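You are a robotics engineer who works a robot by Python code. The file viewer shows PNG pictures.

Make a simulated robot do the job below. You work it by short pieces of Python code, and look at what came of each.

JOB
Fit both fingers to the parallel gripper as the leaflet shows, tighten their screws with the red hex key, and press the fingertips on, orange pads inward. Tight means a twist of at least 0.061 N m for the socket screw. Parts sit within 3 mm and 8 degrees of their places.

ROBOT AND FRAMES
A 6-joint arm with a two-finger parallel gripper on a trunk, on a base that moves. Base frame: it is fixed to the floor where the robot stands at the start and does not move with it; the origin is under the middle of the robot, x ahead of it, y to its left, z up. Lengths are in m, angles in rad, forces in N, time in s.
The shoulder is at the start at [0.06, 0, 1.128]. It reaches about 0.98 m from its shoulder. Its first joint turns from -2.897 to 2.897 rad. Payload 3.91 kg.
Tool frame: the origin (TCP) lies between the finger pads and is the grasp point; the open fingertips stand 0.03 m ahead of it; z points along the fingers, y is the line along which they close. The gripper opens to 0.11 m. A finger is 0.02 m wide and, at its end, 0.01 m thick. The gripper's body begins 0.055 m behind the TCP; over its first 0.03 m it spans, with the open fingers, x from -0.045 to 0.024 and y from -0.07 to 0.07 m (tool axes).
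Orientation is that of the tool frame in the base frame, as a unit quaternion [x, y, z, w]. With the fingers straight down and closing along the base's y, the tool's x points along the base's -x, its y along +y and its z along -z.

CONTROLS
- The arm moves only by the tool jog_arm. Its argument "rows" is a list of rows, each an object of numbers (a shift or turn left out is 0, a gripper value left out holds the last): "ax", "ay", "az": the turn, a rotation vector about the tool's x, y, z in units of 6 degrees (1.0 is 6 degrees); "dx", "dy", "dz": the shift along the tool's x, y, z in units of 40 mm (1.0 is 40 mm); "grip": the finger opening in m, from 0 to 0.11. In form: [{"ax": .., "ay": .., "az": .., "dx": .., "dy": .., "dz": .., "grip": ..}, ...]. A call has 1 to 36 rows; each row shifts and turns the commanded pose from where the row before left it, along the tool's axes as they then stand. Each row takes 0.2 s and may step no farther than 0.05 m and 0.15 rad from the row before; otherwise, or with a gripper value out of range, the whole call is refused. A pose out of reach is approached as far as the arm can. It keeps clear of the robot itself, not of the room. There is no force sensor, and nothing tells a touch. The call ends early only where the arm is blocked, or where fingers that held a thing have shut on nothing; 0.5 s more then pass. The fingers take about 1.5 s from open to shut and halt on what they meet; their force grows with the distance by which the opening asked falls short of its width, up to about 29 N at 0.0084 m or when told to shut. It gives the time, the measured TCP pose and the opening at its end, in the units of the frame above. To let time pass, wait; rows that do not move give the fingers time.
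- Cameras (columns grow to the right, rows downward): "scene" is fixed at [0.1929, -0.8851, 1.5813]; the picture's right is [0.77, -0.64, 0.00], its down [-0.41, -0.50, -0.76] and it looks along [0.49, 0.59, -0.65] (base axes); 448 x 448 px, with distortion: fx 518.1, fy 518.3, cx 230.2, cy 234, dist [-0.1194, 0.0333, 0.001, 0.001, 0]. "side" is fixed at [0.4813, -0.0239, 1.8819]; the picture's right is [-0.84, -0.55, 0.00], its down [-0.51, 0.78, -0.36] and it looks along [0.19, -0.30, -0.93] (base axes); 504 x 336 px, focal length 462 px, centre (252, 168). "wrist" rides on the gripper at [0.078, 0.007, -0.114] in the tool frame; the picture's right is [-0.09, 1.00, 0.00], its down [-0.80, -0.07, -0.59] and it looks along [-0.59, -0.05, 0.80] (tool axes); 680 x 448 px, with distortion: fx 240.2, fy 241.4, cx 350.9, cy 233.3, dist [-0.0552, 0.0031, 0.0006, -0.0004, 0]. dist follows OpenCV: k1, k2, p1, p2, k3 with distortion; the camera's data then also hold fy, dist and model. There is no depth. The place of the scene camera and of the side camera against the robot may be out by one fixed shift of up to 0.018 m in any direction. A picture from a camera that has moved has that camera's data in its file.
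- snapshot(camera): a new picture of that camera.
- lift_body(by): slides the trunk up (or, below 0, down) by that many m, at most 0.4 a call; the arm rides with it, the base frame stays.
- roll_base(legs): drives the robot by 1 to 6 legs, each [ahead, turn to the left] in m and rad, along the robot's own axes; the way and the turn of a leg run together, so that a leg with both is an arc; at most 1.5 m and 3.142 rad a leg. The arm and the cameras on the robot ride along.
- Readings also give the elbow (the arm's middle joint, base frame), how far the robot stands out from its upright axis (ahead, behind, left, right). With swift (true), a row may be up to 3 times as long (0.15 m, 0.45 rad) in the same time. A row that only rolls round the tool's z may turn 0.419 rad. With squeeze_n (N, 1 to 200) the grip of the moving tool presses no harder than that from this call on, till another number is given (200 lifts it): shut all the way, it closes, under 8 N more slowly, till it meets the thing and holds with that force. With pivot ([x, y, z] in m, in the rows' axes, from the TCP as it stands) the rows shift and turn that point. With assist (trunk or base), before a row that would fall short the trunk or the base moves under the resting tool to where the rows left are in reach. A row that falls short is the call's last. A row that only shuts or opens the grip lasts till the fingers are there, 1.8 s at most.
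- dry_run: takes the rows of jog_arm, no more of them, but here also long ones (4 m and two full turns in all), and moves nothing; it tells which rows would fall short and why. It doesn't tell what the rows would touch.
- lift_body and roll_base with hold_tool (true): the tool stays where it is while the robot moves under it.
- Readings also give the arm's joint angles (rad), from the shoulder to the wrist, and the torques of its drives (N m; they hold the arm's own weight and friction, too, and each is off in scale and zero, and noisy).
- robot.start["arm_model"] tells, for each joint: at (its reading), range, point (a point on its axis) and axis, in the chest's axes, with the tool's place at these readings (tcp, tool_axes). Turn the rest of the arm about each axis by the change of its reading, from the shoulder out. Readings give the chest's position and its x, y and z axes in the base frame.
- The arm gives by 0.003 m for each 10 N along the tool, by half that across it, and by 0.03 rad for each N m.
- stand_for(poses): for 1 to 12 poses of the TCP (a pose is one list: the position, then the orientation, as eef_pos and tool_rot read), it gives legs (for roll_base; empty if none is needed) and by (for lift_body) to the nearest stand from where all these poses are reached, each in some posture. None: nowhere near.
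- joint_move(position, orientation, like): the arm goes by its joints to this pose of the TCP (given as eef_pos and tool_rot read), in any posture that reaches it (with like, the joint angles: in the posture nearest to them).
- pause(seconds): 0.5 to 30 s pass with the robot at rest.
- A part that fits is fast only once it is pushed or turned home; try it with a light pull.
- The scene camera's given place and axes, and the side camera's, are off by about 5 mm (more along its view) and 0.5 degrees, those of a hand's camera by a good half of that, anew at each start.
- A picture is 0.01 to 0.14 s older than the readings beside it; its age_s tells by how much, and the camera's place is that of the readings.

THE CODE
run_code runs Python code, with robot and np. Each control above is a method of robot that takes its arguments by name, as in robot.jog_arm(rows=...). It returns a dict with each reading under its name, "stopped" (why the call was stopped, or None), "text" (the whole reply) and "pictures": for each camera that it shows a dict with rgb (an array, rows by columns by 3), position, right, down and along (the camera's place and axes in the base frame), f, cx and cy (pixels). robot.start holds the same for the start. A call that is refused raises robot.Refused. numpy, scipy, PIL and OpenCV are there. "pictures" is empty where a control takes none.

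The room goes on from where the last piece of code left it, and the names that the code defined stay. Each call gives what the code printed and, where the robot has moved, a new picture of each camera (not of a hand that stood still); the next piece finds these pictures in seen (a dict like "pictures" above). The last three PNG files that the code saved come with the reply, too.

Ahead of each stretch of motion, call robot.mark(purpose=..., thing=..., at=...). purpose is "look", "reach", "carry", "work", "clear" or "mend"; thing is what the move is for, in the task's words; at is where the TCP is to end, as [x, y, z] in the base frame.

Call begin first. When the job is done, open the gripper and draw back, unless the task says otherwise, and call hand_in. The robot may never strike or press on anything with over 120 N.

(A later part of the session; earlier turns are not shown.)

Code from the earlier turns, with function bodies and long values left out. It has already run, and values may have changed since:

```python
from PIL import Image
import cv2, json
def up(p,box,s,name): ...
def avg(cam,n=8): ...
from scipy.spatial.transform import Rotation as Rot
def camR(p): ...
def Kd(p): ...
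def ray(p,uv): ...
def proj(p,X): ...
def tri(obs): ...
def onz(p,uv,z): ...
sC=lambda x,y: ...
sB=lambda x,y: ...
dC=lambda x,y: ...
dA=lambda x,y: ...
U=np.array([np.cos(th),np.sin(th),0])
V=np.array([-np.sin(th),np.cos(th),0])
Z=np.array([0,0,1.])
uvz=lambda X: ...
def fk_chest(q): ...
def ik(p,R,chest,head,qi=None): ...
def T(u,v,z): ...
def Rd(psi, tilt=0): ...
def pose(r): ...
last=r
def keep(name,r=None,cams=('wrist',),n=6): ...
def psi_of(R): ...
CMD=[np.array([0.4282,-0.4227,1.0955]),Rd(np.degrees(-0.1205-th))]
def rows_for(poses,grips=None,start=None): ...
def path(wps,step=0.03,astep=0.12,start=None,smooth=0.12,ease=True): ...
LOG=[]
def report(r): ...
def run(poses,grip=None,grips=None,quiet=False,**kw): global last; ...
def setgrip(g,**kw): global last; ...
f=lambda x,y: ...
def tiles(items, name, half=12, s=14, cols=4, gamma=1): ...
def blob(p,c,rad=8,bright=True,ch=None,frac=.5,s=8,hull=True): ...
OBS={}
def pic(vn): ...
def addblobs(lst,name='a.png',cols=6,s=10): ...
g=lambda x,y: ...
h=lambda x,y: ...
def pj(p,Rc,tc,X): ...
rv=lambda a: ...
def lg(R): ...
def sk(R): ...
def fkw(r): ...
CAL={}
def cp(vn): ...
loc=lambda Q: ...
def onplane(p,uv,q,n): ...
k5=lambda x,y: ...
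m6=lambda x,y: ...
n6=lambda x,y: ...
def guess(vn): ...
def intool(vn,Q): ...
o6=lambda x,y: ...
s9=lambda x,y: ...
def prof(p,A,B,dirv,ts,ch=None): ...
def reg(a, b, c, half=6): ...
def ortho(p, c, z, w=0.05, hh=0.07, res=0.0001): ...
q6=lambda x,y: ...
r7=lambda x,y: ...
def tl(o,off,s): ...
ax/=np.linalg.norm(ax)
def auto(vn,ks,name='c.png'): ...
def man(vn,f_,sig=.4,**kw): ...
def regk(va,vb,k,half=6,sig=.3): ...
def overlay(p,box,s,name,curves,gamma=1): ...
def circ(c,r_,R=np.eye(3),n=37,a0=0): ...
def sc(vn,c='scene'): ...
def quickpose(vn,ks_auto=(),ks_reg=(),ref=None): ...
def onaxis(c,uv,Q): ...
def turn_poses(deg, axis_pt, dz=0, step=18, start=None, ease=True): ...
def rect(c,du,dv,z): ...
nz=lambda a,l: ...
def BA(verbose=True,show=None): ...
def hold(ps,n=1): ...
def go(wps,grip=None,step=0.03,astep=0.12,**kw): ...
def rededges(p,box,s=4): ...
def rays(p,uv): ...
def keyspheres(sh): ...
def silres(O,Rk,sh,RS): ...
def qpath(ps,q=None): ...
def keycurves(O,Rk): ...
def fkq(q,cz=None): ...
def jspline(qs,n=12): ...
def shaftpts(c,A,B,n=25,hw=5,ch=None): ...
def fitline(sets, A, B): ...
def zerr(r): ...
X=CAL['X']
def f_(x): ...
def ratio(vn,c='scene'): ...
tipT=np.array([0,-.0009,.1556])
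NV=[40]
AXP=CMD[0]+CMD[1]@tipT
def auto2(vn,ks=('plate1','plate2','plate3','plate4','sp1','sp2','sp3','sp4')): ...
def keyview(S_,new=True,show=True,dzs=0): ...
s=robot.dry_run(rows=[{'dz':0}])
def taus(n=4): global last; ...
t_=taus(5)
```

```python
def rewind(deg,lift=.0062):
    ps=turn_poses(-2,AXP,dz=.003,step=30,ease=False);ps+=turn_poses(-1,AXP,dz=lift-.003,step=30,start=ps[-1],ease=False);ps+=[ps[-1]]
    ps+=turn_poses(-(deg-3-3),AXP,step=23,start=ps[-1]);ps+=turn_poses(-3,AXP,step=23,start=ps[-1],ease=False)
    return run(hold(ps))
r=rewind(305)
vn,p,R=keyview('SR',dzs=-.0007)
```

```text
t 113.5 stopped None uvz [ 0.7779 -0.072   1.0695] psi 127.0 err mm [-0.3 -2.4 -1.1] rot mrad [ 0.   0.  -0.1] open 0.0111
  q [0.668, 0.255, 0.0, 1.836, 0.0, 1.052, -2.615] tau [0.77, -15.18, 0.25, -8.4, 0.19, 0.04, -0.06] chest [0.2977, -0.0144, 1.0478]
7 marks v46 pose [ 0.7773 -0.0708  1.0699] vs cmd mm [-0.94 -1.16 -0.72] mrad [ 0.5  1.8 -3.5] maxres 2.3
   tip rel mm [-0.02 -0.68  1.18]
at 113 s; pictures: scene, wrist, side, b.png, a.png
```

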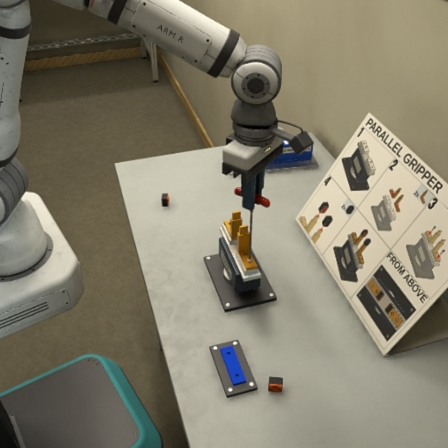

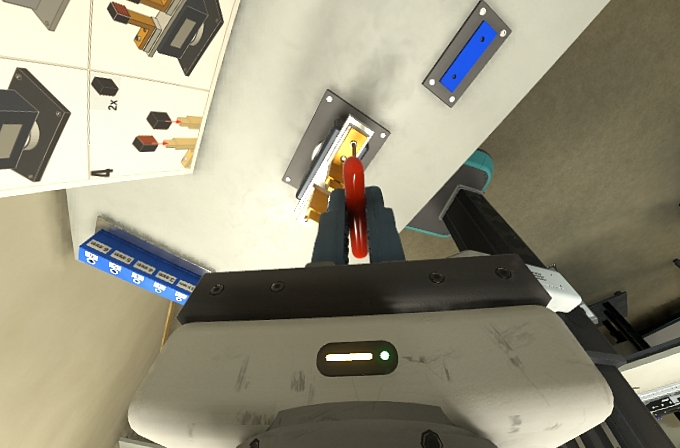

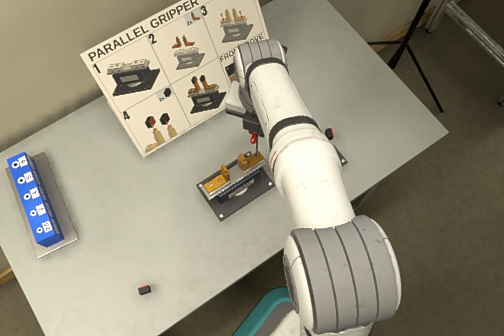

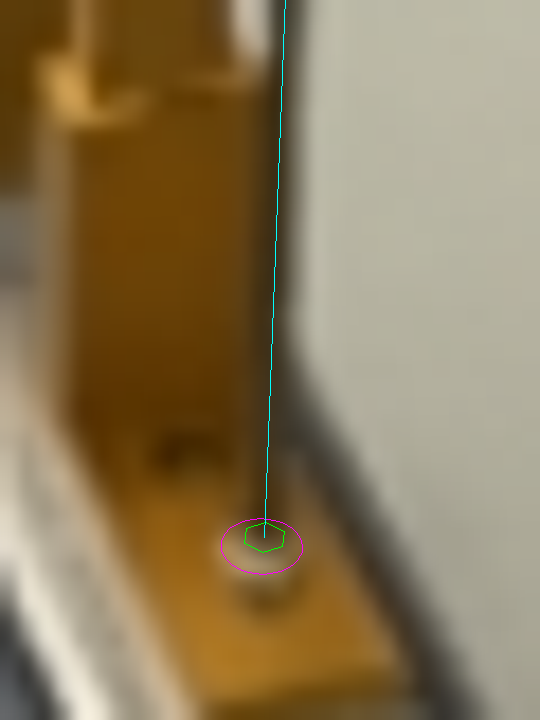

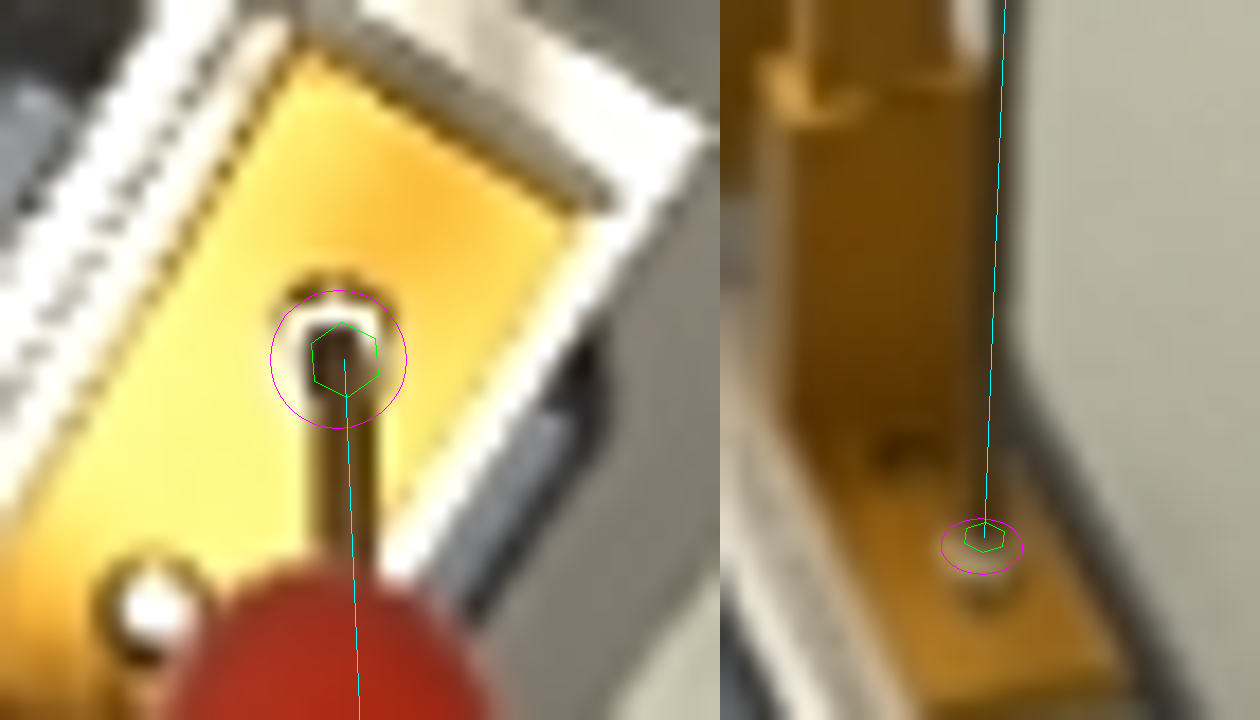

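```python
def reseat(S_,p,R,zc,gain=.8):
    global AXP
    e=X[S_]-(p+R@tipT);e[2]=0;P0=CMD[0]+e*gain;H=P0[2]-zc
    r=run(hold([(P0-Z*H*f_,CMD[1]) for f_ in(.15,.45,.75,1)]));AXP=CMD[0]+CMD[1]@tipT;return r
reseat('SR',p,R,1.0644)
vn,p,R=keyview('SR',dzs=-.0007)
```

```text
t 114.5 stopped None uvz [ 0.7776 -0.0706  1.0662] psi 126.6 err mm [-0.6 -1.5  1.8] rot mrad [-0.5 -1.9 -7.3] open 0.0111
  q [0.665, 0.257, 0.0, 1.845, 0.0, 1.038, -2.609] tau [0.3, -14.36, -0.22, -7.52, 0.11, -0.14, -0.04] chest [0.2973, -0.014, 1.0479]
7 marks v47 pose [ 0.7768 -0.0699  1.0658] vs cmd mm [-1.46 -0.81  1.36] mrad [-0.4 -1.  -7. ] maxres 1.2
   tip rel mm [-0.09  0.07 -2.93]
at 115 s; pictures: scene, wrist, side, b.png, a.png
```

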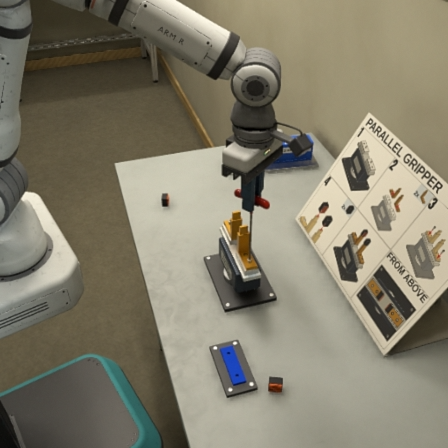

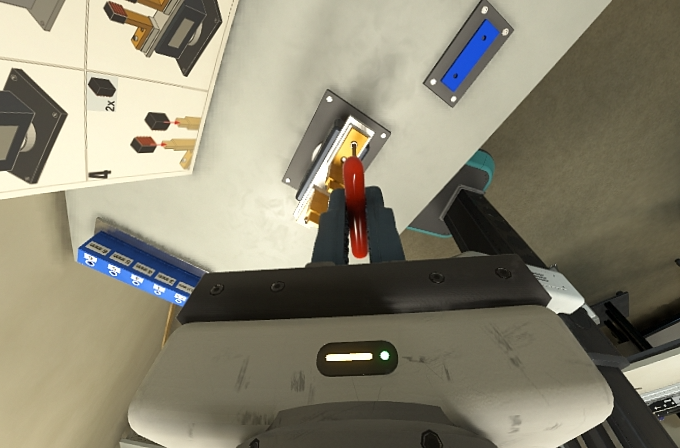

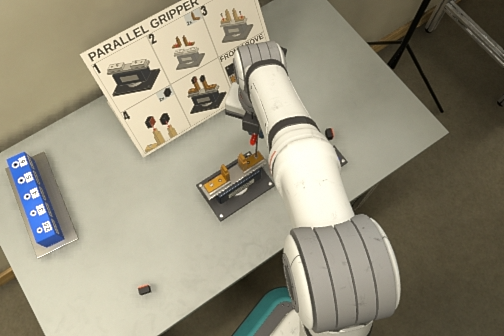

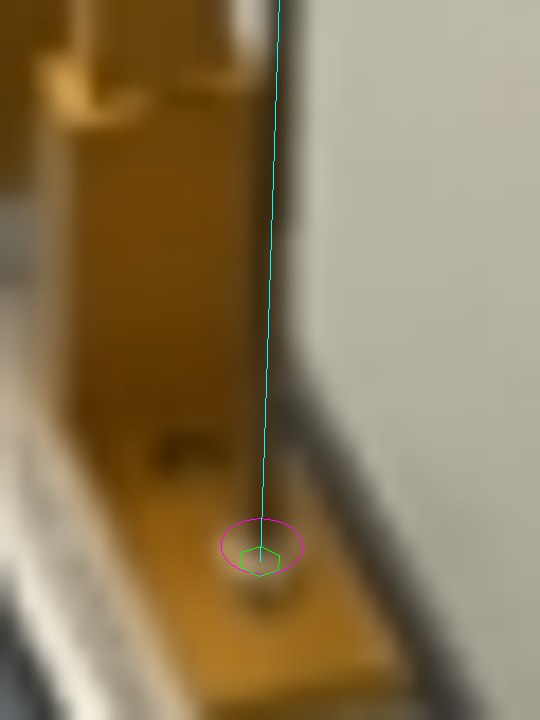

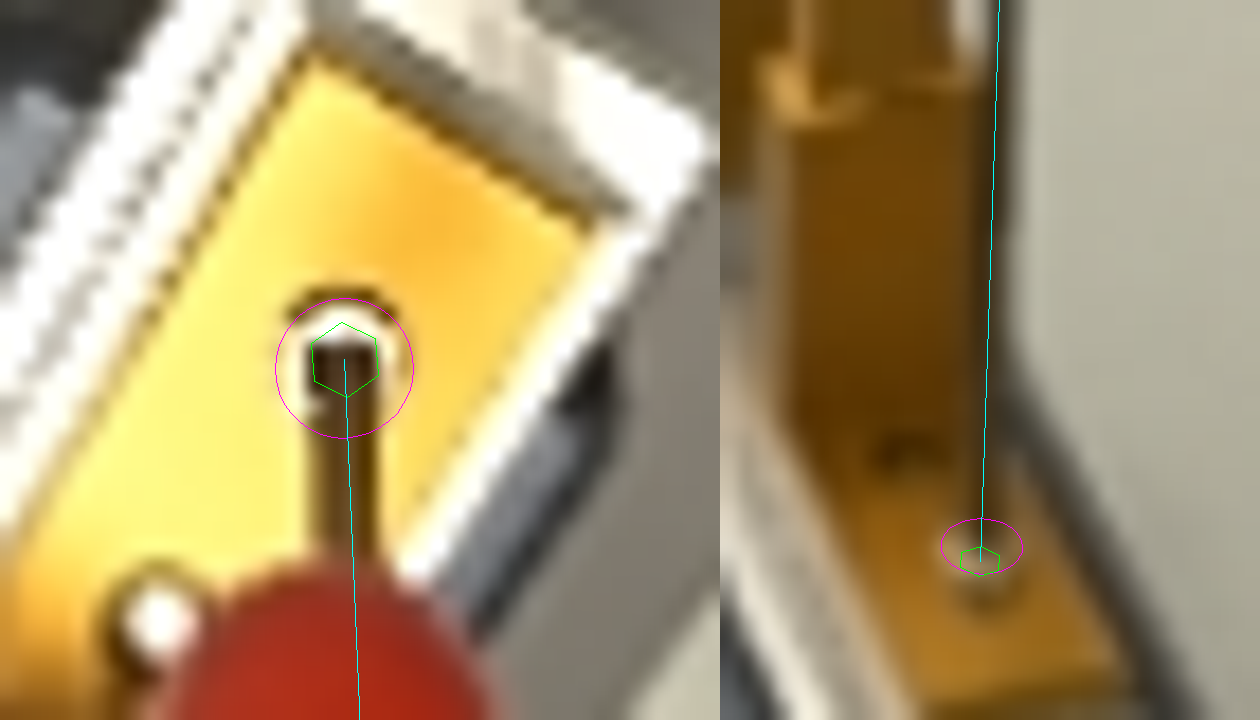

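```python
r=run(hold(turn_poses(305,AXP,dz=-.00067,step=20),2))
vn,p,R=keyview('SR',show=False)
HR=(X['FRhole']+X['holeR'])/2
ims=[]
for vn_ in('v28','v29','v25'):
    c=cp(vn_);c0=np.round(proj(c,X['SR'])[0]).astype(int)
    zz=lambda z:np.array([HR[0],HR[1],z])
    cur=[circ(zz(.9122),.00425),circ(zz(.9072),.00425),circ(zz(.904),.0033),rect(X['pinR']-ax*.0078,.0107,.0278,.904)]
    overlay(c,(c0[0]-18,c0[1]-24,c0[0]+18,c0[1]+12),14,'/tmp/t.jpg',cur,.8);ims.append(np.array(Image.open('/tmp/t.jpg')))
Image.fromarray(np.hstack(ims)).save('a.png')
```

```text
t 118.4 stopped None uvz [ 0.7779 -0.0703  1.0649] psi 181.5 err mm [-1.1 -0.8  1.2] rot mrad [ 3.9  0.8 -9.3] open 0.0111
  q [0.667, 0.26, 0.0, 1.841, 0.003, 1.04, 2.714] tau [0.16, -14.32, -0.14, -7.27, 0.1, -0.1, 0.0] chest [0.2974, -0.0141, 1.0478]
6 marks v48 pose [ 0.7778 -0.0709  1.065 ] vs cmd mm [-1.21 -1.45  1.26] mrad [ 2.7 -0.4 -9.3] maxres 1.1
   tip rel mm [ 0.08 -0.08 -3.71]
at 118 s; pictures: scene, wrist, side, a.png
```

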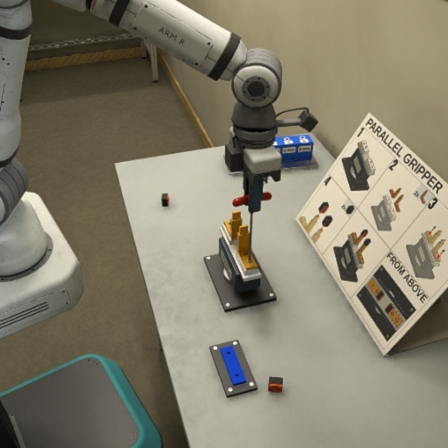

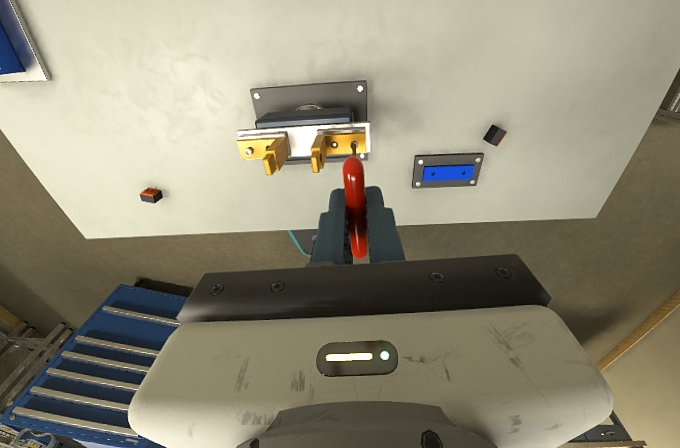

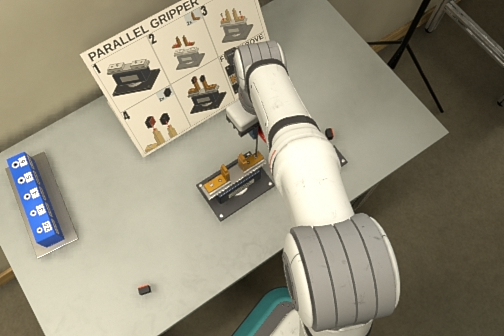

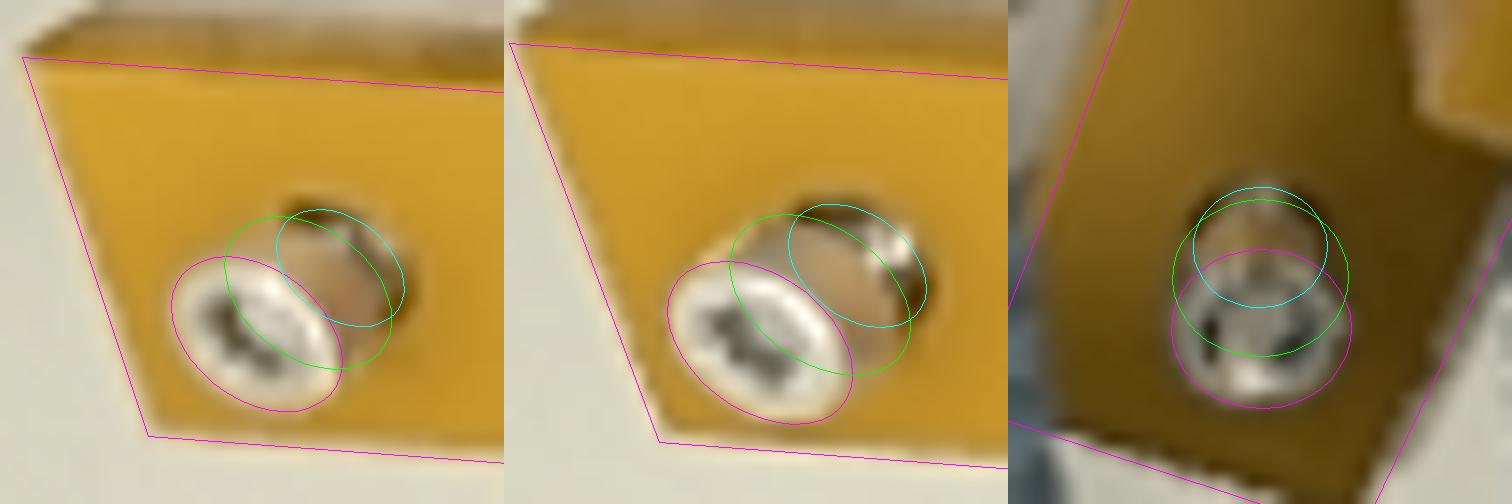

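```python
def handle_px(vn):
    a=pic(vn)['rgb'];m=np.clip(a[...,0]-a[...,1]-15,0,50);o=[]
    for y0,y1 in((165,180),(243,252)):
        w_=m[y0:y1,335:380].sum(0);o.append((w_*(np.arange(335,380)+.5)).sum()/w_.sum())
    return np.round(o,2)
def newbite(S_,zprev,deg=305):
    zc=CMD[0][2];rewind(deg)
    vn,p,R=keyview(S_,show=False)
    reseat(S_,p,R,zc)
    vn,p,R=keyview(S_,show=False)
    ok=p[2]<zprev+.0009;print('seated',ok,handle_px(vn));return ok
def stroke(S_,deg=305,step=20,show=False):
    r=run(hold(turn_poses(deg,AXP,dz=-.0008*deg/366,step=step),2))
    vn,p,R=keyview(S_,show=show);print('handle',handle_px(vn));return p[2]
zprev=p[2]
for i in range(2):
    if not newbite('SR',zprev): break
    zprev=stroke('SR',show=i==1)
```

```text
t 122.5 stopped None uvz [ 0.7766 -0.0703  1.0692] psi 126.7 err mm [-1.6 -1.2 -0.7] rot mrad [ 0.   0.  -4.5] open 0.0111
  q [0.667, 0.253, 0.0, 1.836, 0.0, 1.052, -2.609] tau [0.1, -15.95, 0.06, -8.15, -0.03, -0.23, -0.04] chest [0.2976, -0.0142, 1.0478]
7 marks v49 pose [ 0.7774 -0.0702  1.0701] vs cmd mm [-0.85 -1.1   0.19] mrad [ 0.  -0.1 -6.4] maxres 1.6
   tip rel mm [ 0.37 -0.16  1.43]
t 123.7 stopped None uvz [ 0.7756 -0.0701  1.0671] psi 127.2 err mm [-2.3 -1.2  3.4] rot mrad [-2.5 -1.4  2.7] open 0.0111
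  q [0.665, 0.255, 0.0, 1.843, -0.002, 1.044, -2.618] tau [0.73, -11.06, 0.16, -5.52, 0.15, -0.15, -0.11] chest [0.297, -0.0139, 1.048]
7 marks v50 pose [ 0.7763 -0.0703  1.0677] vs cmd mm [-1.67 -1.32  4.01] mrad [-2.4 -0.7  2.1] maxres 2.2
   tip rel mm [-0.64 -0.63 -0.96]
seated False [350.53 359.33]
at 124 s; pictures: scene, wrist, side
```

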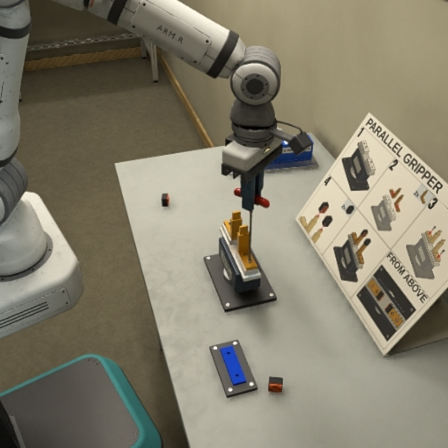

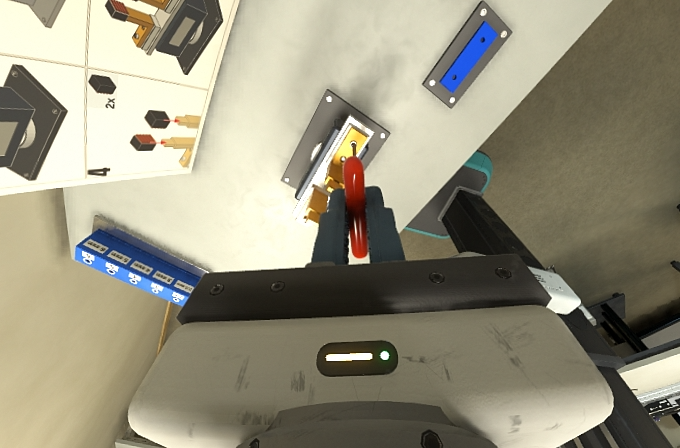

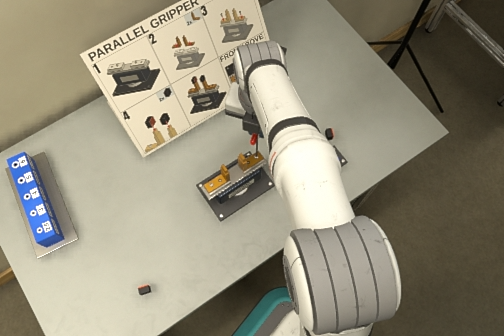

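```python
def mendseat(S_,p,R):
    global AXP
    e=X[S_]-(p+R@tipT);e[2]=0;P0=CMD[0].copy();R0=CMD[1]
    run(hold([(P0+Z*.003+e*.4,R0),(P0+Z*.0042+e,R0),(P0+Z*.0036+e,R0),(P0+Z*.0018+e,R0),(P0+e,R0)]));AXP=CMD[0]+CMD[1]@tipT
robot.mark(purpose='mend',thing='red hex key',at=list(CMD[0]))
p,R=CAL['tool']['v50'];mendseat('SR',p,R)
vn,p,R=keyview('SR',dzs=-.0013)
```

```text
t 124.9 stopped None uvz [ 0.7768 -0.0694  1.0651] psi 127.2 err mm [-1.8 -1.1  1.4] rot mrad [-3.9  1.1  2.7] open 0.0111
  q [0.663, 0.257, 0.0, 1.847, -0.002, 1.038, -2.615] tau [0.44, -15.02, -0.08, -7.57, 0.11, 0.01, -0.08] chest [0.2975, -0.0142, 1.0478]
7 marks v51 pose [ 0.7774 -0.0695  1.0649] vs cmd mm [-1.2  -1.1   1.17] mrad [-2.5  0.6  2.2] maxres 1.2
   tip rel mm [ 0.27  0.21 -3.79]
at 125 s; pictures: scene, wrist, side, b.png, a.png
```

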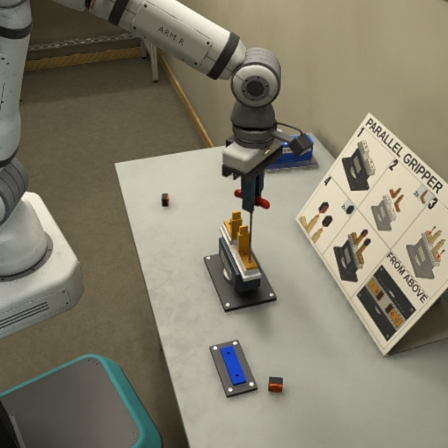

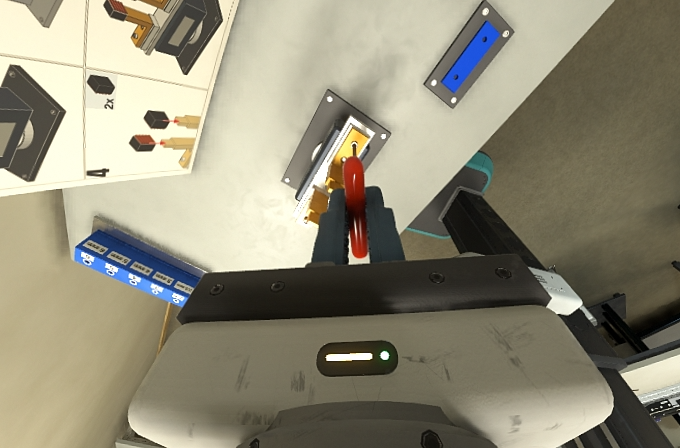

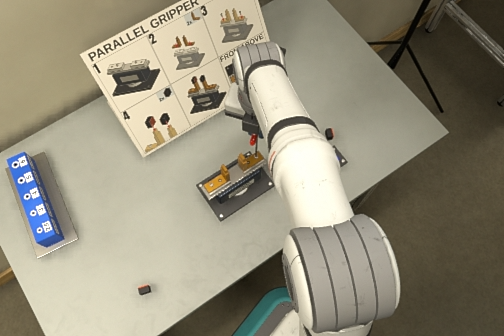

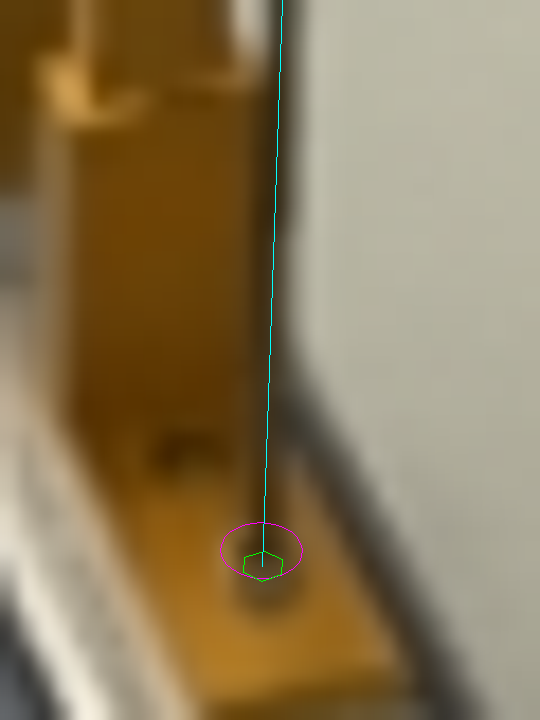

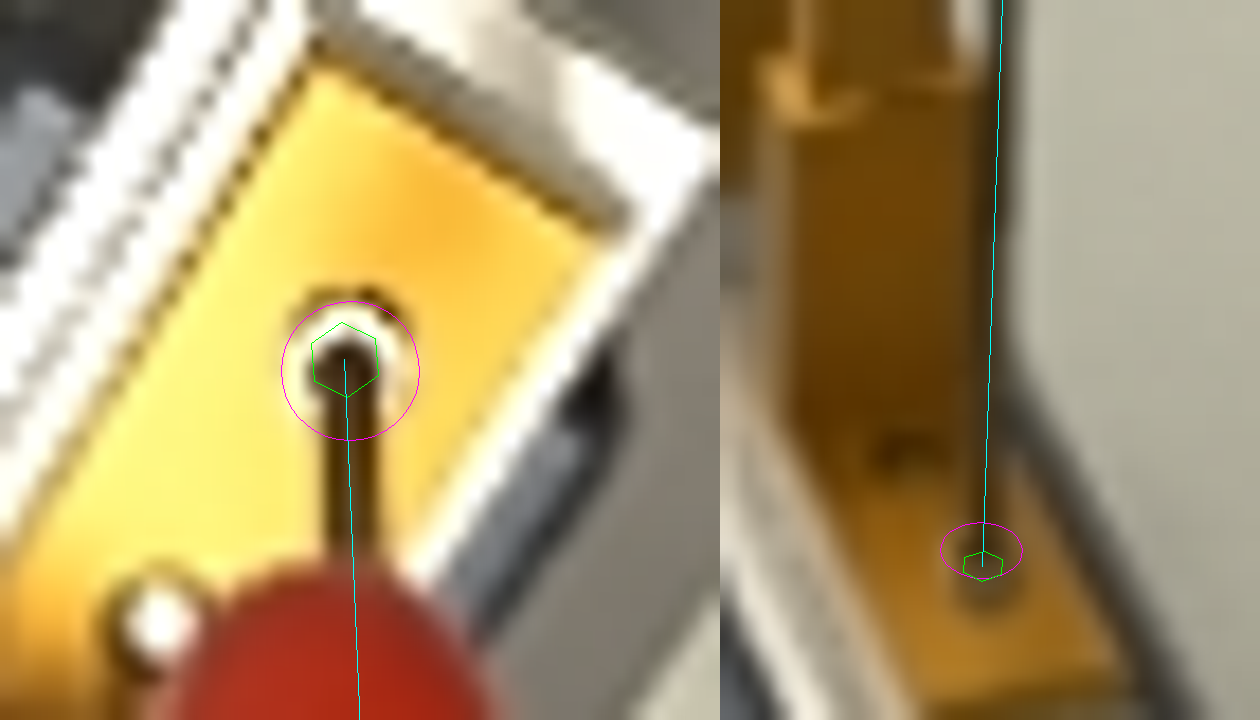

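```python
def reseat(S_,p,R,zc,gain=.7):
    global AXP
    e=X[S_]+U*.0005+V*.0001-(p+R@tipT);e[2]=0;P0=CMD[0]+e*gain;H=P0[2]-zc
    r=run(hold([(P0-Z*H*f_,CMD[1]) for f_ in(.15,.35,.55,.8,1)]));AXP=CMD[0]+CMD[1]@tipT;return r
robot.mark(purpose='work',thing='right screw',at=list(CMD[0]-Z*.0013))
zprev=stroke('SR')
if newbite('SR',zprev): zprev=stroke('SR',show=True)
```

```text
t 128.9 stopped None uvz [ 0.7789 -0.0704  1.0646] psi 181.9 err mm [-0.5 -1.7  1.5] rot mrad [ 0.   0.  -1.4] open 0.0111
  q [0.665, 0.262, 0.0, 1.843, 0.0, 1.038, 2.712] tau [-0.38, -15.14, 0.24, -8.18, 0.35, -0.37, 0.0] chest [0.2972, -0.0141, 1.0478]
6 marks v52 pose [ 0.7779 -0.0704  1.0643] vs cmd mm [-1.4  -1.66  1.27] mrad [ 0.1  0.6 -2.2] maxres 2.5
   tip rel mm [ 0.07  0.05 -4.36]
handle [352.93 359.25]
t 133.1 stopped None uvz [ 0.7788 -0.0687  1.0695] psi 126.9 err mm [ 0.2 -0.4  0.2] rot mrad [-2.8  4.9 -1.7] open 0.0111
  q [0.663, 0.253, 0.0, 1.834, -0.003, 1.056, -2.609] tau [0.72, -15.54, -0.25, -8.38, 0.1, 0.0, 0.03] chest [0.2975, -0.0143, 1.0478]
7 marks v53 pose [ 0.7777 -0.0695  1.0704] vs cmd mm [-0.88 -1.19  1.16] mrad [-2.9  3.8 -2. ] maxres 1.7
   tip rel mm [0.08 0.06 1.73]
t 134.4 stopped None uvz [ 0.7773 -0.0686  1.064 ] psi 126.8 err mm [-1.5 -0.3  0.9] rot mrad [-2.8  4.9 -2.9] open 0.0111
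  q [0.661, 0.26, 0.0, 1.843, -0.005, 1.04, -2.606] tau [0.17, -14.32, 0.1, -7.91, 0.04, -0.17, -0.04] chest [0.2975, -0.0142, 1.0478]
6 marks v54 pose [ 0.7779 -0.0692  1.0643] vs cmd mm [-0.95 -0.84  1.27] mrad [-3.6  3.9 -3.1] maxres 1.5
   tip rel mm [ 0.29  0.33 -4.36]
seated True [350.73 359.34]
t 138.3 stopped None uvz [ 0.7789 -0.0697  1.0645] psi 181.9 err mm [-0.8 -1.   2.1] rot mrad [-3.6  7.4 -1.4] open 0.0111
  q [0.66, 0.264, 0.0, 1.84, -0.007, 1.044, 2.717] tau [-0.64, -17.11, 0.11, -8.75, 0.33, -0.22, -0.1] chest [0.2978, -0.0144, 1.0478]
6 marks v55 pose [ 0.7794 -0.0693  1.064 ] vs cmd mm [-0.23 -0.64  1.56] mrad [-3.2  7.  -1.3] maxres 2.7
   tip rel mm [ 0.52  0.59 -4.74]
handle [352.92 359.23]
at 138 s; pictures: scene, wrist, side, b.png, a.png
```

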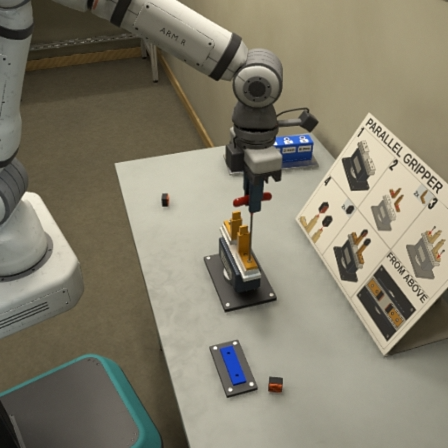

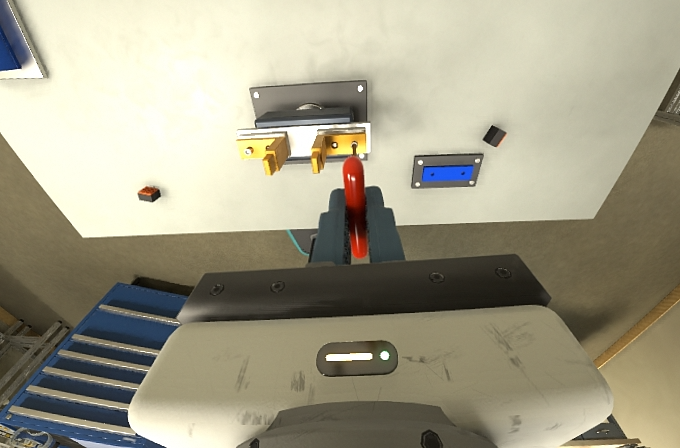

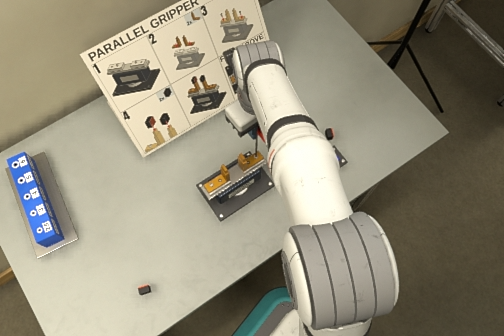

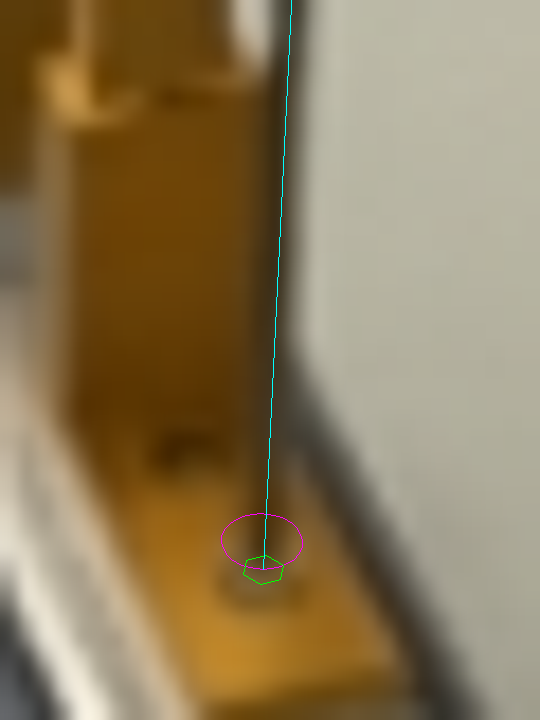

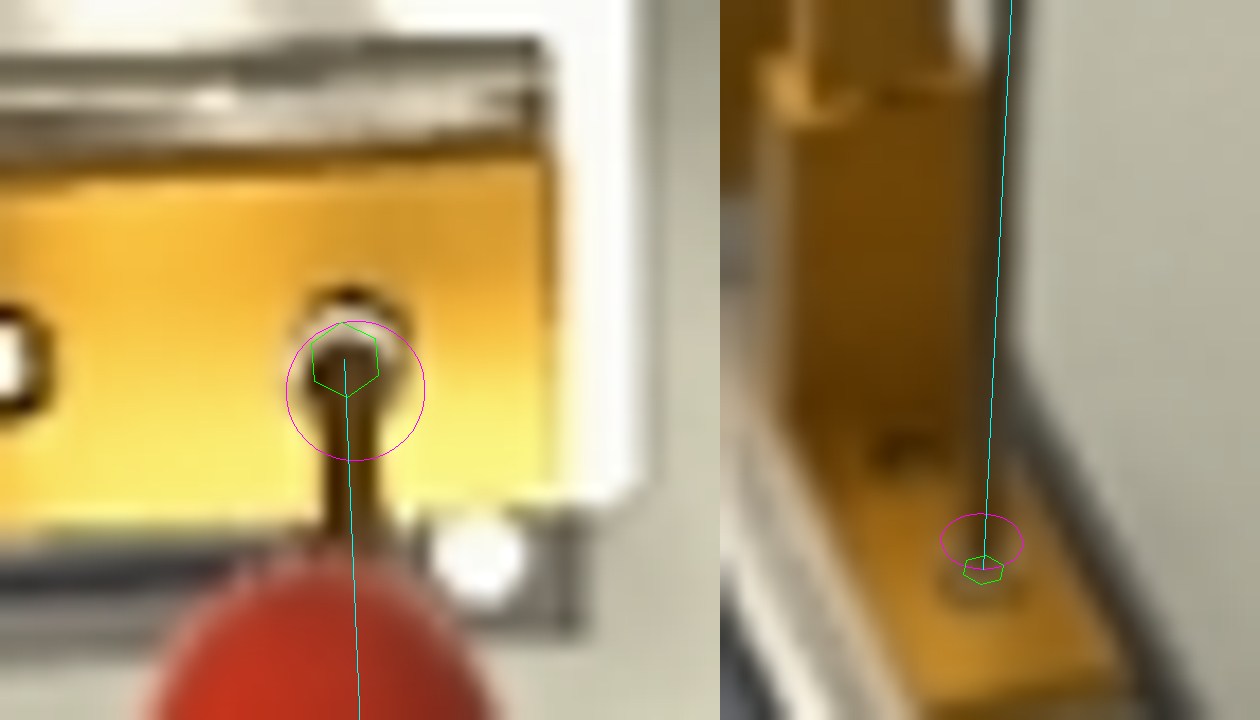

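```python
for pc,Rc_,r_ in LOG[-22:]:
    q=np.array(r_['joint angles']);qc=qpath([(pc,Rc_)],q)[0,:7]
    print(r_['time'],np.round((q-qc)[[0,1,3,4,5,6]]*1e3,1),np.array(r_['joint torques'])[[0,1,3,4,5,6]],np.round(uvz(fkw(r_)[0]-pc)*1e3,1),uvz(pc),r_['trunk travel left (down, up)'])
print(LOG[-1][2]['text'])
```

```text
86.3 [ 2.5  0.3  1.1  6.7 -3.2 -3.7] [ -0.34 -23.85  -8.14   0.07  -0.81   0.  ] [ 0.2 -1.1 -0.3] [0.9916 0.3983 0.9567] [-0.473, 0.137]
86.7 [ 2.5 -4.6  0.4  7.2 -0.6 -2.2] [ -0.04 -19.73  -6.66   0.09  -0.37  -0.07] [ 0.4 -1.   3.2] [0.9916 0.3983 0.9517] [-0.473, 0.137]
87.1 [ 2.5 -0.4  2.   6.9 -6.3 -1.9] [ -0.02 -21.99  -7.84   0.01  -0.32   0.02] [ 0.4 -1.   0.2] [0.9916 0.3983 0.9547] [-0.473, 0.137]
87.9 [  0.5   1.6  -0.  -12.1   0.7  14.1] [  0.1  -23.57  -8.4   -0.01  -0.59  -0.03] [-0.2 -1.1 -1.2] [0.9916 0.3983 0.9547] [-0.473, 0.137]
92.1 [ 0.7 -1.4  5.3  0.1 -7.6 -2.8] [  0.34 -28.3   -8.64   0.05  -0.1   -0.03] [ 0.2 -0.3 -0.9] [1.01   0.4053 1.004 ] [-0.473, 0.137]
93.5 [ 0.8 -2.   4.8  0.1 -6.5 -2.9] [  0.22 -27.43  -8.89   0.    -0.12  -0.07] [ 0.  -0.4 -0.3] [1.0086 0.4055 0.972 ] [-0.473, 0.137]
94.3 [  0.8  -6.   13.8   0.1 -11.5  -2.9] [  0.18 -27.38  -8.65   0.01  -0.09  -0.05] [-0.8 -0.7 -0.7] [1.0086 0.4055 0.972 ] [-0.473, 0.137]
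99.5 [ 2.4 -0.1  2.6  2.1 -2.2 -3.2] [ -0.32 -14.7   -8.46  -0.05   0.03   0.01] [-1.2 -0.5 -0.8] [ 0.7772 -0.0696  1.0738] [-0.473, 0.137]
100.8 [ 2.2  0.9  0.2  2.1  0.2 -2. ] [  0.03 -15.09  -7.97  -0.06  -0.19  -0.01] [-0.8 -0.6 -0.5] [ 0.7782 -0.0696  1.067 ] [-0.473, 0.137]
101.5 [ 2.2 -1.4 -3.1  2.1  3.8 -2. ] [  0.16 -12.83  -6.36   0.04  -0.18   0.02] [-0.4 -0.7  1.7] [ 0.7782 -0.0696  1.0648] [-0.473, 0.137]
103.7 [ 3.9 -3.3  1.4  5.1  0.2 -3.8] [  0.31 -13.16  -6.34   0.08  -0.22  -0.15] [-1.4 -0.6  1.1] [ 0.7781 -0.0688  1.0648] [-0.473, 0.137]
107.0 [ 3.2  0.3 -4.1  3.1  6.  -5.2] [  0.38 -13.27  -6.52   0.09  -0.27  -0.14] [-0.6 -1.   1.2] [ 0.779  -0.07    1.0644] [-0.473, 0.137]
113.5 [ 3.2  1.6  0.6  0.1 -0.9 -1. ] [  0.77 -15.18  -8.4    0.19   0.04  -0.06] [-1.  -1.4 -1. ] [ 0.7782 -0.0696  1.0706] [-0.473, 0.137]
114.5 [ 1.3 -2.3 -0.3  0.1  0.9  3.9] [  0.3  -14.36  -7.52   0.11  -0.14  -0.04] [-0.8 -0.5  1.2] [ 0.7782 -0.0691  1.0644] [-0.473, 0.137]
118.4 [ 3.3 -1.9 -2.7  3.1  3.9  3.8] [  0.16 -14.32  -7.27   0.1   -0.1    0.  ] [-0.7 -1.   1.8] [ 0.779  -0.0695  1.0637] [-0.473, 0.137]
122.5 [ 3.3 -0.6 -1.   0.1  0.9  3.9] [  0.1  -15.95  -8.15  -0.03  -0.23  -0.04] [-0.9 -1.5  0.7] [ 0.7782 -0.0691  1.0699] [-0.473, 0.137]
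123.7 [ 1.3 -4.3 -4.4 -1.9  8.9 -5.1] [  0.73 -11.06  -5.52   0.15  -0.15  -0.11] [-1.1 -0.7  3.5] [ 0.7779 -0.069   1.0637] [-0.473, 0.137]
124.9 [ 1.1 -3.1  0.7 -1.9  2.6 -3.8] [  0.44 -15.02  -7.57   0.11   0.01  -0.08] [-1.6 -0.4  1.2] [ 0.7786 -0.0683  1.0637] [-0.473, 0.137]
128.9 [ 3.  -0.7 -1.6  0.1  3.5  0. ] [ -0.38 -15.14  -8.18   0.35  -0.37   0.  ] [-1.1 -1.2  0.8] [ 0.7793 -0.0687  1.0631] [-0.473, 0.137]
133.1 [ 1.1 -1.4 -4.  -2.9  6.6  2.2] [  0.72 -15.54  -8.38   0.1    0.     0.03] [-0.8 -0.9  2. ] [ 0.7786 -0.0683  1.0693] [-0.473, 0.137]
134.4 [-0.6 -1.4 -3.4 -4.9  6.   4.9] [  0.17 -14.32  -7.91   0.04  -0.17  -0.04] [-0.7 -0.5  1.8] [ 0.7789 -0.0683  1.0631] [-0.473, 0.137]
138.3 [-1.7  0.  -4.7 -6.9 10.9  4.7] [ -0.64 -17.11  -8.75   0.33  -0.22  -0.1 ] [-1.1 -0.1  1.6] [ 0.7796 -0.0687  1.0624] [-0.473, 0.137]
time: 138.3
eef_pos: [0.6948, -0.3588, 1.0645]
tool_rot: [0.984, -0.176, -0.004, 0.001]
opening: 0.0111
joint angles: [0.66, 0.264, 0.0, 1.84, -0.007, 1.044, 2.717]
joint torques: [-0.64, -17.11, 0.11, -8.75, 0.33, -0.22, -0.1]
elbow: [0.457, -0.1199, 1.425]
joints allow a turn about the tool's z of: [0.175, -5.585]
trunk travel left (down, up): [-0.473, 0.137]
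robot x, y, heading: [0.2973, -0.0124, -0.121]
stands out: [0.539, 0.26, 0.263, 0.354]
chest position: [0.2978, -0.0144, 1.0478]
chest axes: [[0.9928, -0.1198, -0.0004], [0.1198, 0.9928, 0.0002], [0.0004, -0.0002, 1.0]]
at 138 s; pictures: none, as the robot has not moved
```

```python
import inspect
for p_,R_,r in LOG[-22:]:
    e=(np.array(r['eef_pos'])-p_)*1e3
    Rm=Rot.from_quat(r['tool_rot']).as_matrix()
    print(r['time'],np.round(uvz(p_),4),np.round(uvz(e),1),np.round(uvz(fkw(r)[0]-p_)*1e3,1),np.round(uvz(Rot.from_matrix(Rm@R_.T).as_rotvec())*1e3),r['joint torques'],r['joint angles'][6],r['trunk travel left (down, up)'])
```

```text
86.3 [0.9916 0.3983 0.9567] [ 0.2 -0.9 -1.4] [ 0.2 -1.1 -0.3] [ 5.  1. -2.] [-0.34, -23.85, 0.05, -8.14, 0.07, -0.81, 0.0] 0.019 [-0.473, 0.137]
86.7 [0.9916 0.3983 0.9517] [-0.2 -1.2  2. ] [ 0.4 -1.   3.2] [ 5. -4. -5.] [-0.04, -19.73, 0.04, -6.66, 0.09, -0.37, -0.07] 0.021 [-0.473, 0.137]
87.1 [0.9916 0.3983 0.9547] [-0.2 -1.2 -1. ] [ 0.4 -1.   0.2] [ 5. -4. -5.] [-0.02, -21.99, 0.3, -7.84, 0.01, -0.32, 0.02] 0.021 [-0.473, 0.137]
87.9 [0.9916 0.3983 0.9547] [-0.4 -1.5 -0.8] [-0.2 -1.1 -1.2] [-3.  0. -4.] [0.1, -23.57, 0.14, -8.4, -0.01, -0.59, -0.03] 0.037 [-0.473, 0.137]
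92.1 [1.01   0.4053 1.004 ] [ 0.8 -0.3 -0.4] [ 0.2 -0.3 -0.9] [-1. -2.  0.] [0.34, -28.3, 0.07, -8.64, 0.05, -0.1, -0.03] -1.567 [-0.473, 0.137]
93.5 [1.0086 0.4055 0.972 ] [ 1.1 -0.9 -1.6] [ 0.  -0.4 -0.3] [ 2. -1.  0.] [0.22, -27.43, 0.06, -8.89, 0.0, -0.12, -0.07] -1.566 [-0.473, 0.137]
94.3 [1.0086 0.4055 0.972 ] [-0.  -1.3 -0.8] [-0.8 -0.7 -0.7] [ 2. -1.  0.] [0.18, -27.38, 0.17, -8.65, 0.01, -0.09, -0.05] -1.566 [-0.473, 0.137]
99.5 [ 0.7772 -0.0696  1.0738] [-1.9 -0.2 -1.1] [-1.2 -0.5 -0.8] [0. 0. 1.] [-0.32, -14.7, 0.12, -8.46, -0.05, 0.03, 0.01] -2.618 [-0.473, 0.137]
100.8 [ 0.7782 -0.0696  1.067 ] [-2.4 -0.7 -0.6] [-0.8 -0.6 -0.5] [0. 0. 1.] [0.03, -15.09, 0.21, -7.97, -0.06, -0.19, -0.01] -2.616 [-0.473, 0.137]
101.5 [ 0.7782 -0.0696  1.0648] [-2.5 -0.7  1.6] [-0.4 -0.7  1.7] [ 1. -2.  1.] [0.16, -12.83, 0.09, -6.36, 0.04, -0.18, 0.02] -2.616 [-0.473, 0.137]
103.7 [ 0.7781 -0.0688  1.0648] [-2.  -1.1  1.2] [-1.4 -0.6  1.1] [ 4. -4. -2.] [0.31, -13.16, 0.16, -6.34, 0.08, -0.22, -0.15] -1.569 [-0.473, 0.137]
107.0 [ 0.779  -0.07    1.0644] [-1.5 -0.6  0.8] [-0.6 -1.   1.2] [4. 1. 1.] [0.38, -13.27, 0.17, -6.52, 0.09, -0.27, -0.14] 2.704 [-0.473, 0.137]
113.5 [ 0.7782 -0.0696  1.0706] [-0.3 -2.4 -1.1] [-1.  -1.4 -1. ] [ 0.  0. -0.] [0.77, -15.18, 0.25, -8.4, 0.19, 0.04, -0.06] -2.615 [-0.473, 0.137]
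114.5 [ 0.7782 -0.0691  1.0644] [-0.6 -1.5  1.8] [-0.8 -0.5  1.2] [-1. -2. -7.] [0.3, -14.36, -0.22, -7.52, 0.11, -0.14, -0.04] -2.609 [-0.473, 0.137]
118.4 [ 0.779  -0.0695  1.0637] [-1.1 -0.8  1.2] [-0.7 -1.   1.8] [ 4.  1. -9.] [0.16, -14.32, -0.14, -7.27, 0.1, -0.1, 0.0] 2.714 [-0.473, 0.137]
122.5 [ 0.7782 -0.0691  1.0699] [-1.6 -1.2 -0.7] [-0.9 -1.5  0.7] [ 0.  0. -5.] [0.1, -15.95, 0.06, -8.15, -0.03, -0.23, -0.04] -2.609 [-0.473, 0.137]
123.7 [ 0.7779 -0.069   1.0637] [-2.3 -1.2  3.4] [-1.1 -0.7  3.5] [-2. -1.  3.] [0.73, -11.06, 0.16, -5.52, 0.15, -0.15, -0.11] -2.618 [-0.473, 0.137]
124.9 [ 0.7786 -0.0683  1.0637] [-1.8 -1.1  1.4] [-1.6 -0.4  1.2] [-4.  1.  3.] [0.44, -15.02, -0.08, -7.57, 0.11, 0.01, -0.08] -2.615 [-0.473, 0.137]
128.9 [ 0.7793 -0.0687  1.0631] [-0.5 -1.7  1.5] [-1.1 -1.2  0.8] [ 0.  0. -1.] [-0.38, -15.14, 0.24, -8.18, 0.35, -0.37, 0.0] 2.712 [-0.473, 0.137]
133.1 [ 0.7786 -0.0683  1.0693] [ 0.2 -0.4  0.2] [-0.8 -0.9  2. ] [-3.  5. -2.] [0.72, -15.54, -0.25, -8.38, 0.1, 0.0, 0.03] -2.609 [-0.473, 0.137]
134.4 [ 0.7789 -0.0683  1.0631] [-1.5 -0.3  0.9] [-0.7 -0.5  1.8] [-3.  5. -3.] [0.17, -14.32, 0.1, -7.91, 0.04, -0.17, -0.04] -2.606 [-0.473, 0.137]
138.3 [ 0.7796 -0.0687  1.0624] [-0.8 -1.   2.1] [-1.1 -0.1  1.6] [-4.  7. -1.] [-0.64, -17.11, 0.11, -8.75, 0.33, -0.22, -0.1] 2.717 [-0.473, 0.137]
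at 138 s; pictures: none, as the robot has not moved
```

```python
robot.mark(purpose='work',thing='right screw, with the red hex key',at=[float(x) for x in T(0.7789,-0.0683,1.0630)])
rewind(305)
vn,p,R=keyview('SR',show=False)
reseat('SR',p,R,1.0615)
vn,p,R=keyview('SR',show=True);print(uvz(p),handle_px(vn))
```

```text
t 142.3 stopped None uvz [ 0.7774 -0.069   1.0696] psi 127.0 err mm [-1.5 -0.7  1. ] rot mrad [ 0.5  1.9 -0.1] open 0.0111
  q [0.663, 0.253, 0.0, 1.836, -0.002, 1.052, -2.611] tau [-0.01, -14.67, 0.39, -8.78, -0.03, -0.03, -0.03] chest [0.2974, -0.0142, 1.0478]
7 marks v56 pose [ 0.7772 -0.069   1.07  ] vs cmd mm [-1.69 -0.63  1.43] mrad [-1.5  2.  -3.5] maxres 2.2
   tip rel mm [-0.15  0.87  1.33]
t 143.6 stopped None uvz [ 0.7774 -0.0691  1.0643] psi 126.9 err mm [-1.9 -0.2  2.8] rot mrad [-1.4  2.5 -1.7] open 0.0111
  q [0.661, 0.26, 0.0, 1.845, -0.003, 1.037, -2.608] tau [0.38, -14.76, 0.36, -7.97, 0.18, -0.16, -0.09] chest [0.2975, -0.0142, 1.0478]
7 marks v57 pose [ 0.7778 -0.0693  1.0639] vs cmd mm [-1.51 -0.48  2.43] mrad [-2.7  2.  -4. ] maxres 1.9
   tip rel mm [ 0.48  0.29 -4.77]
[ 0.7778 -0.0693  1.0639] [350.69 359.36]
at 144 s; pictures: scene, wrist, side, b.png, a.png
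```

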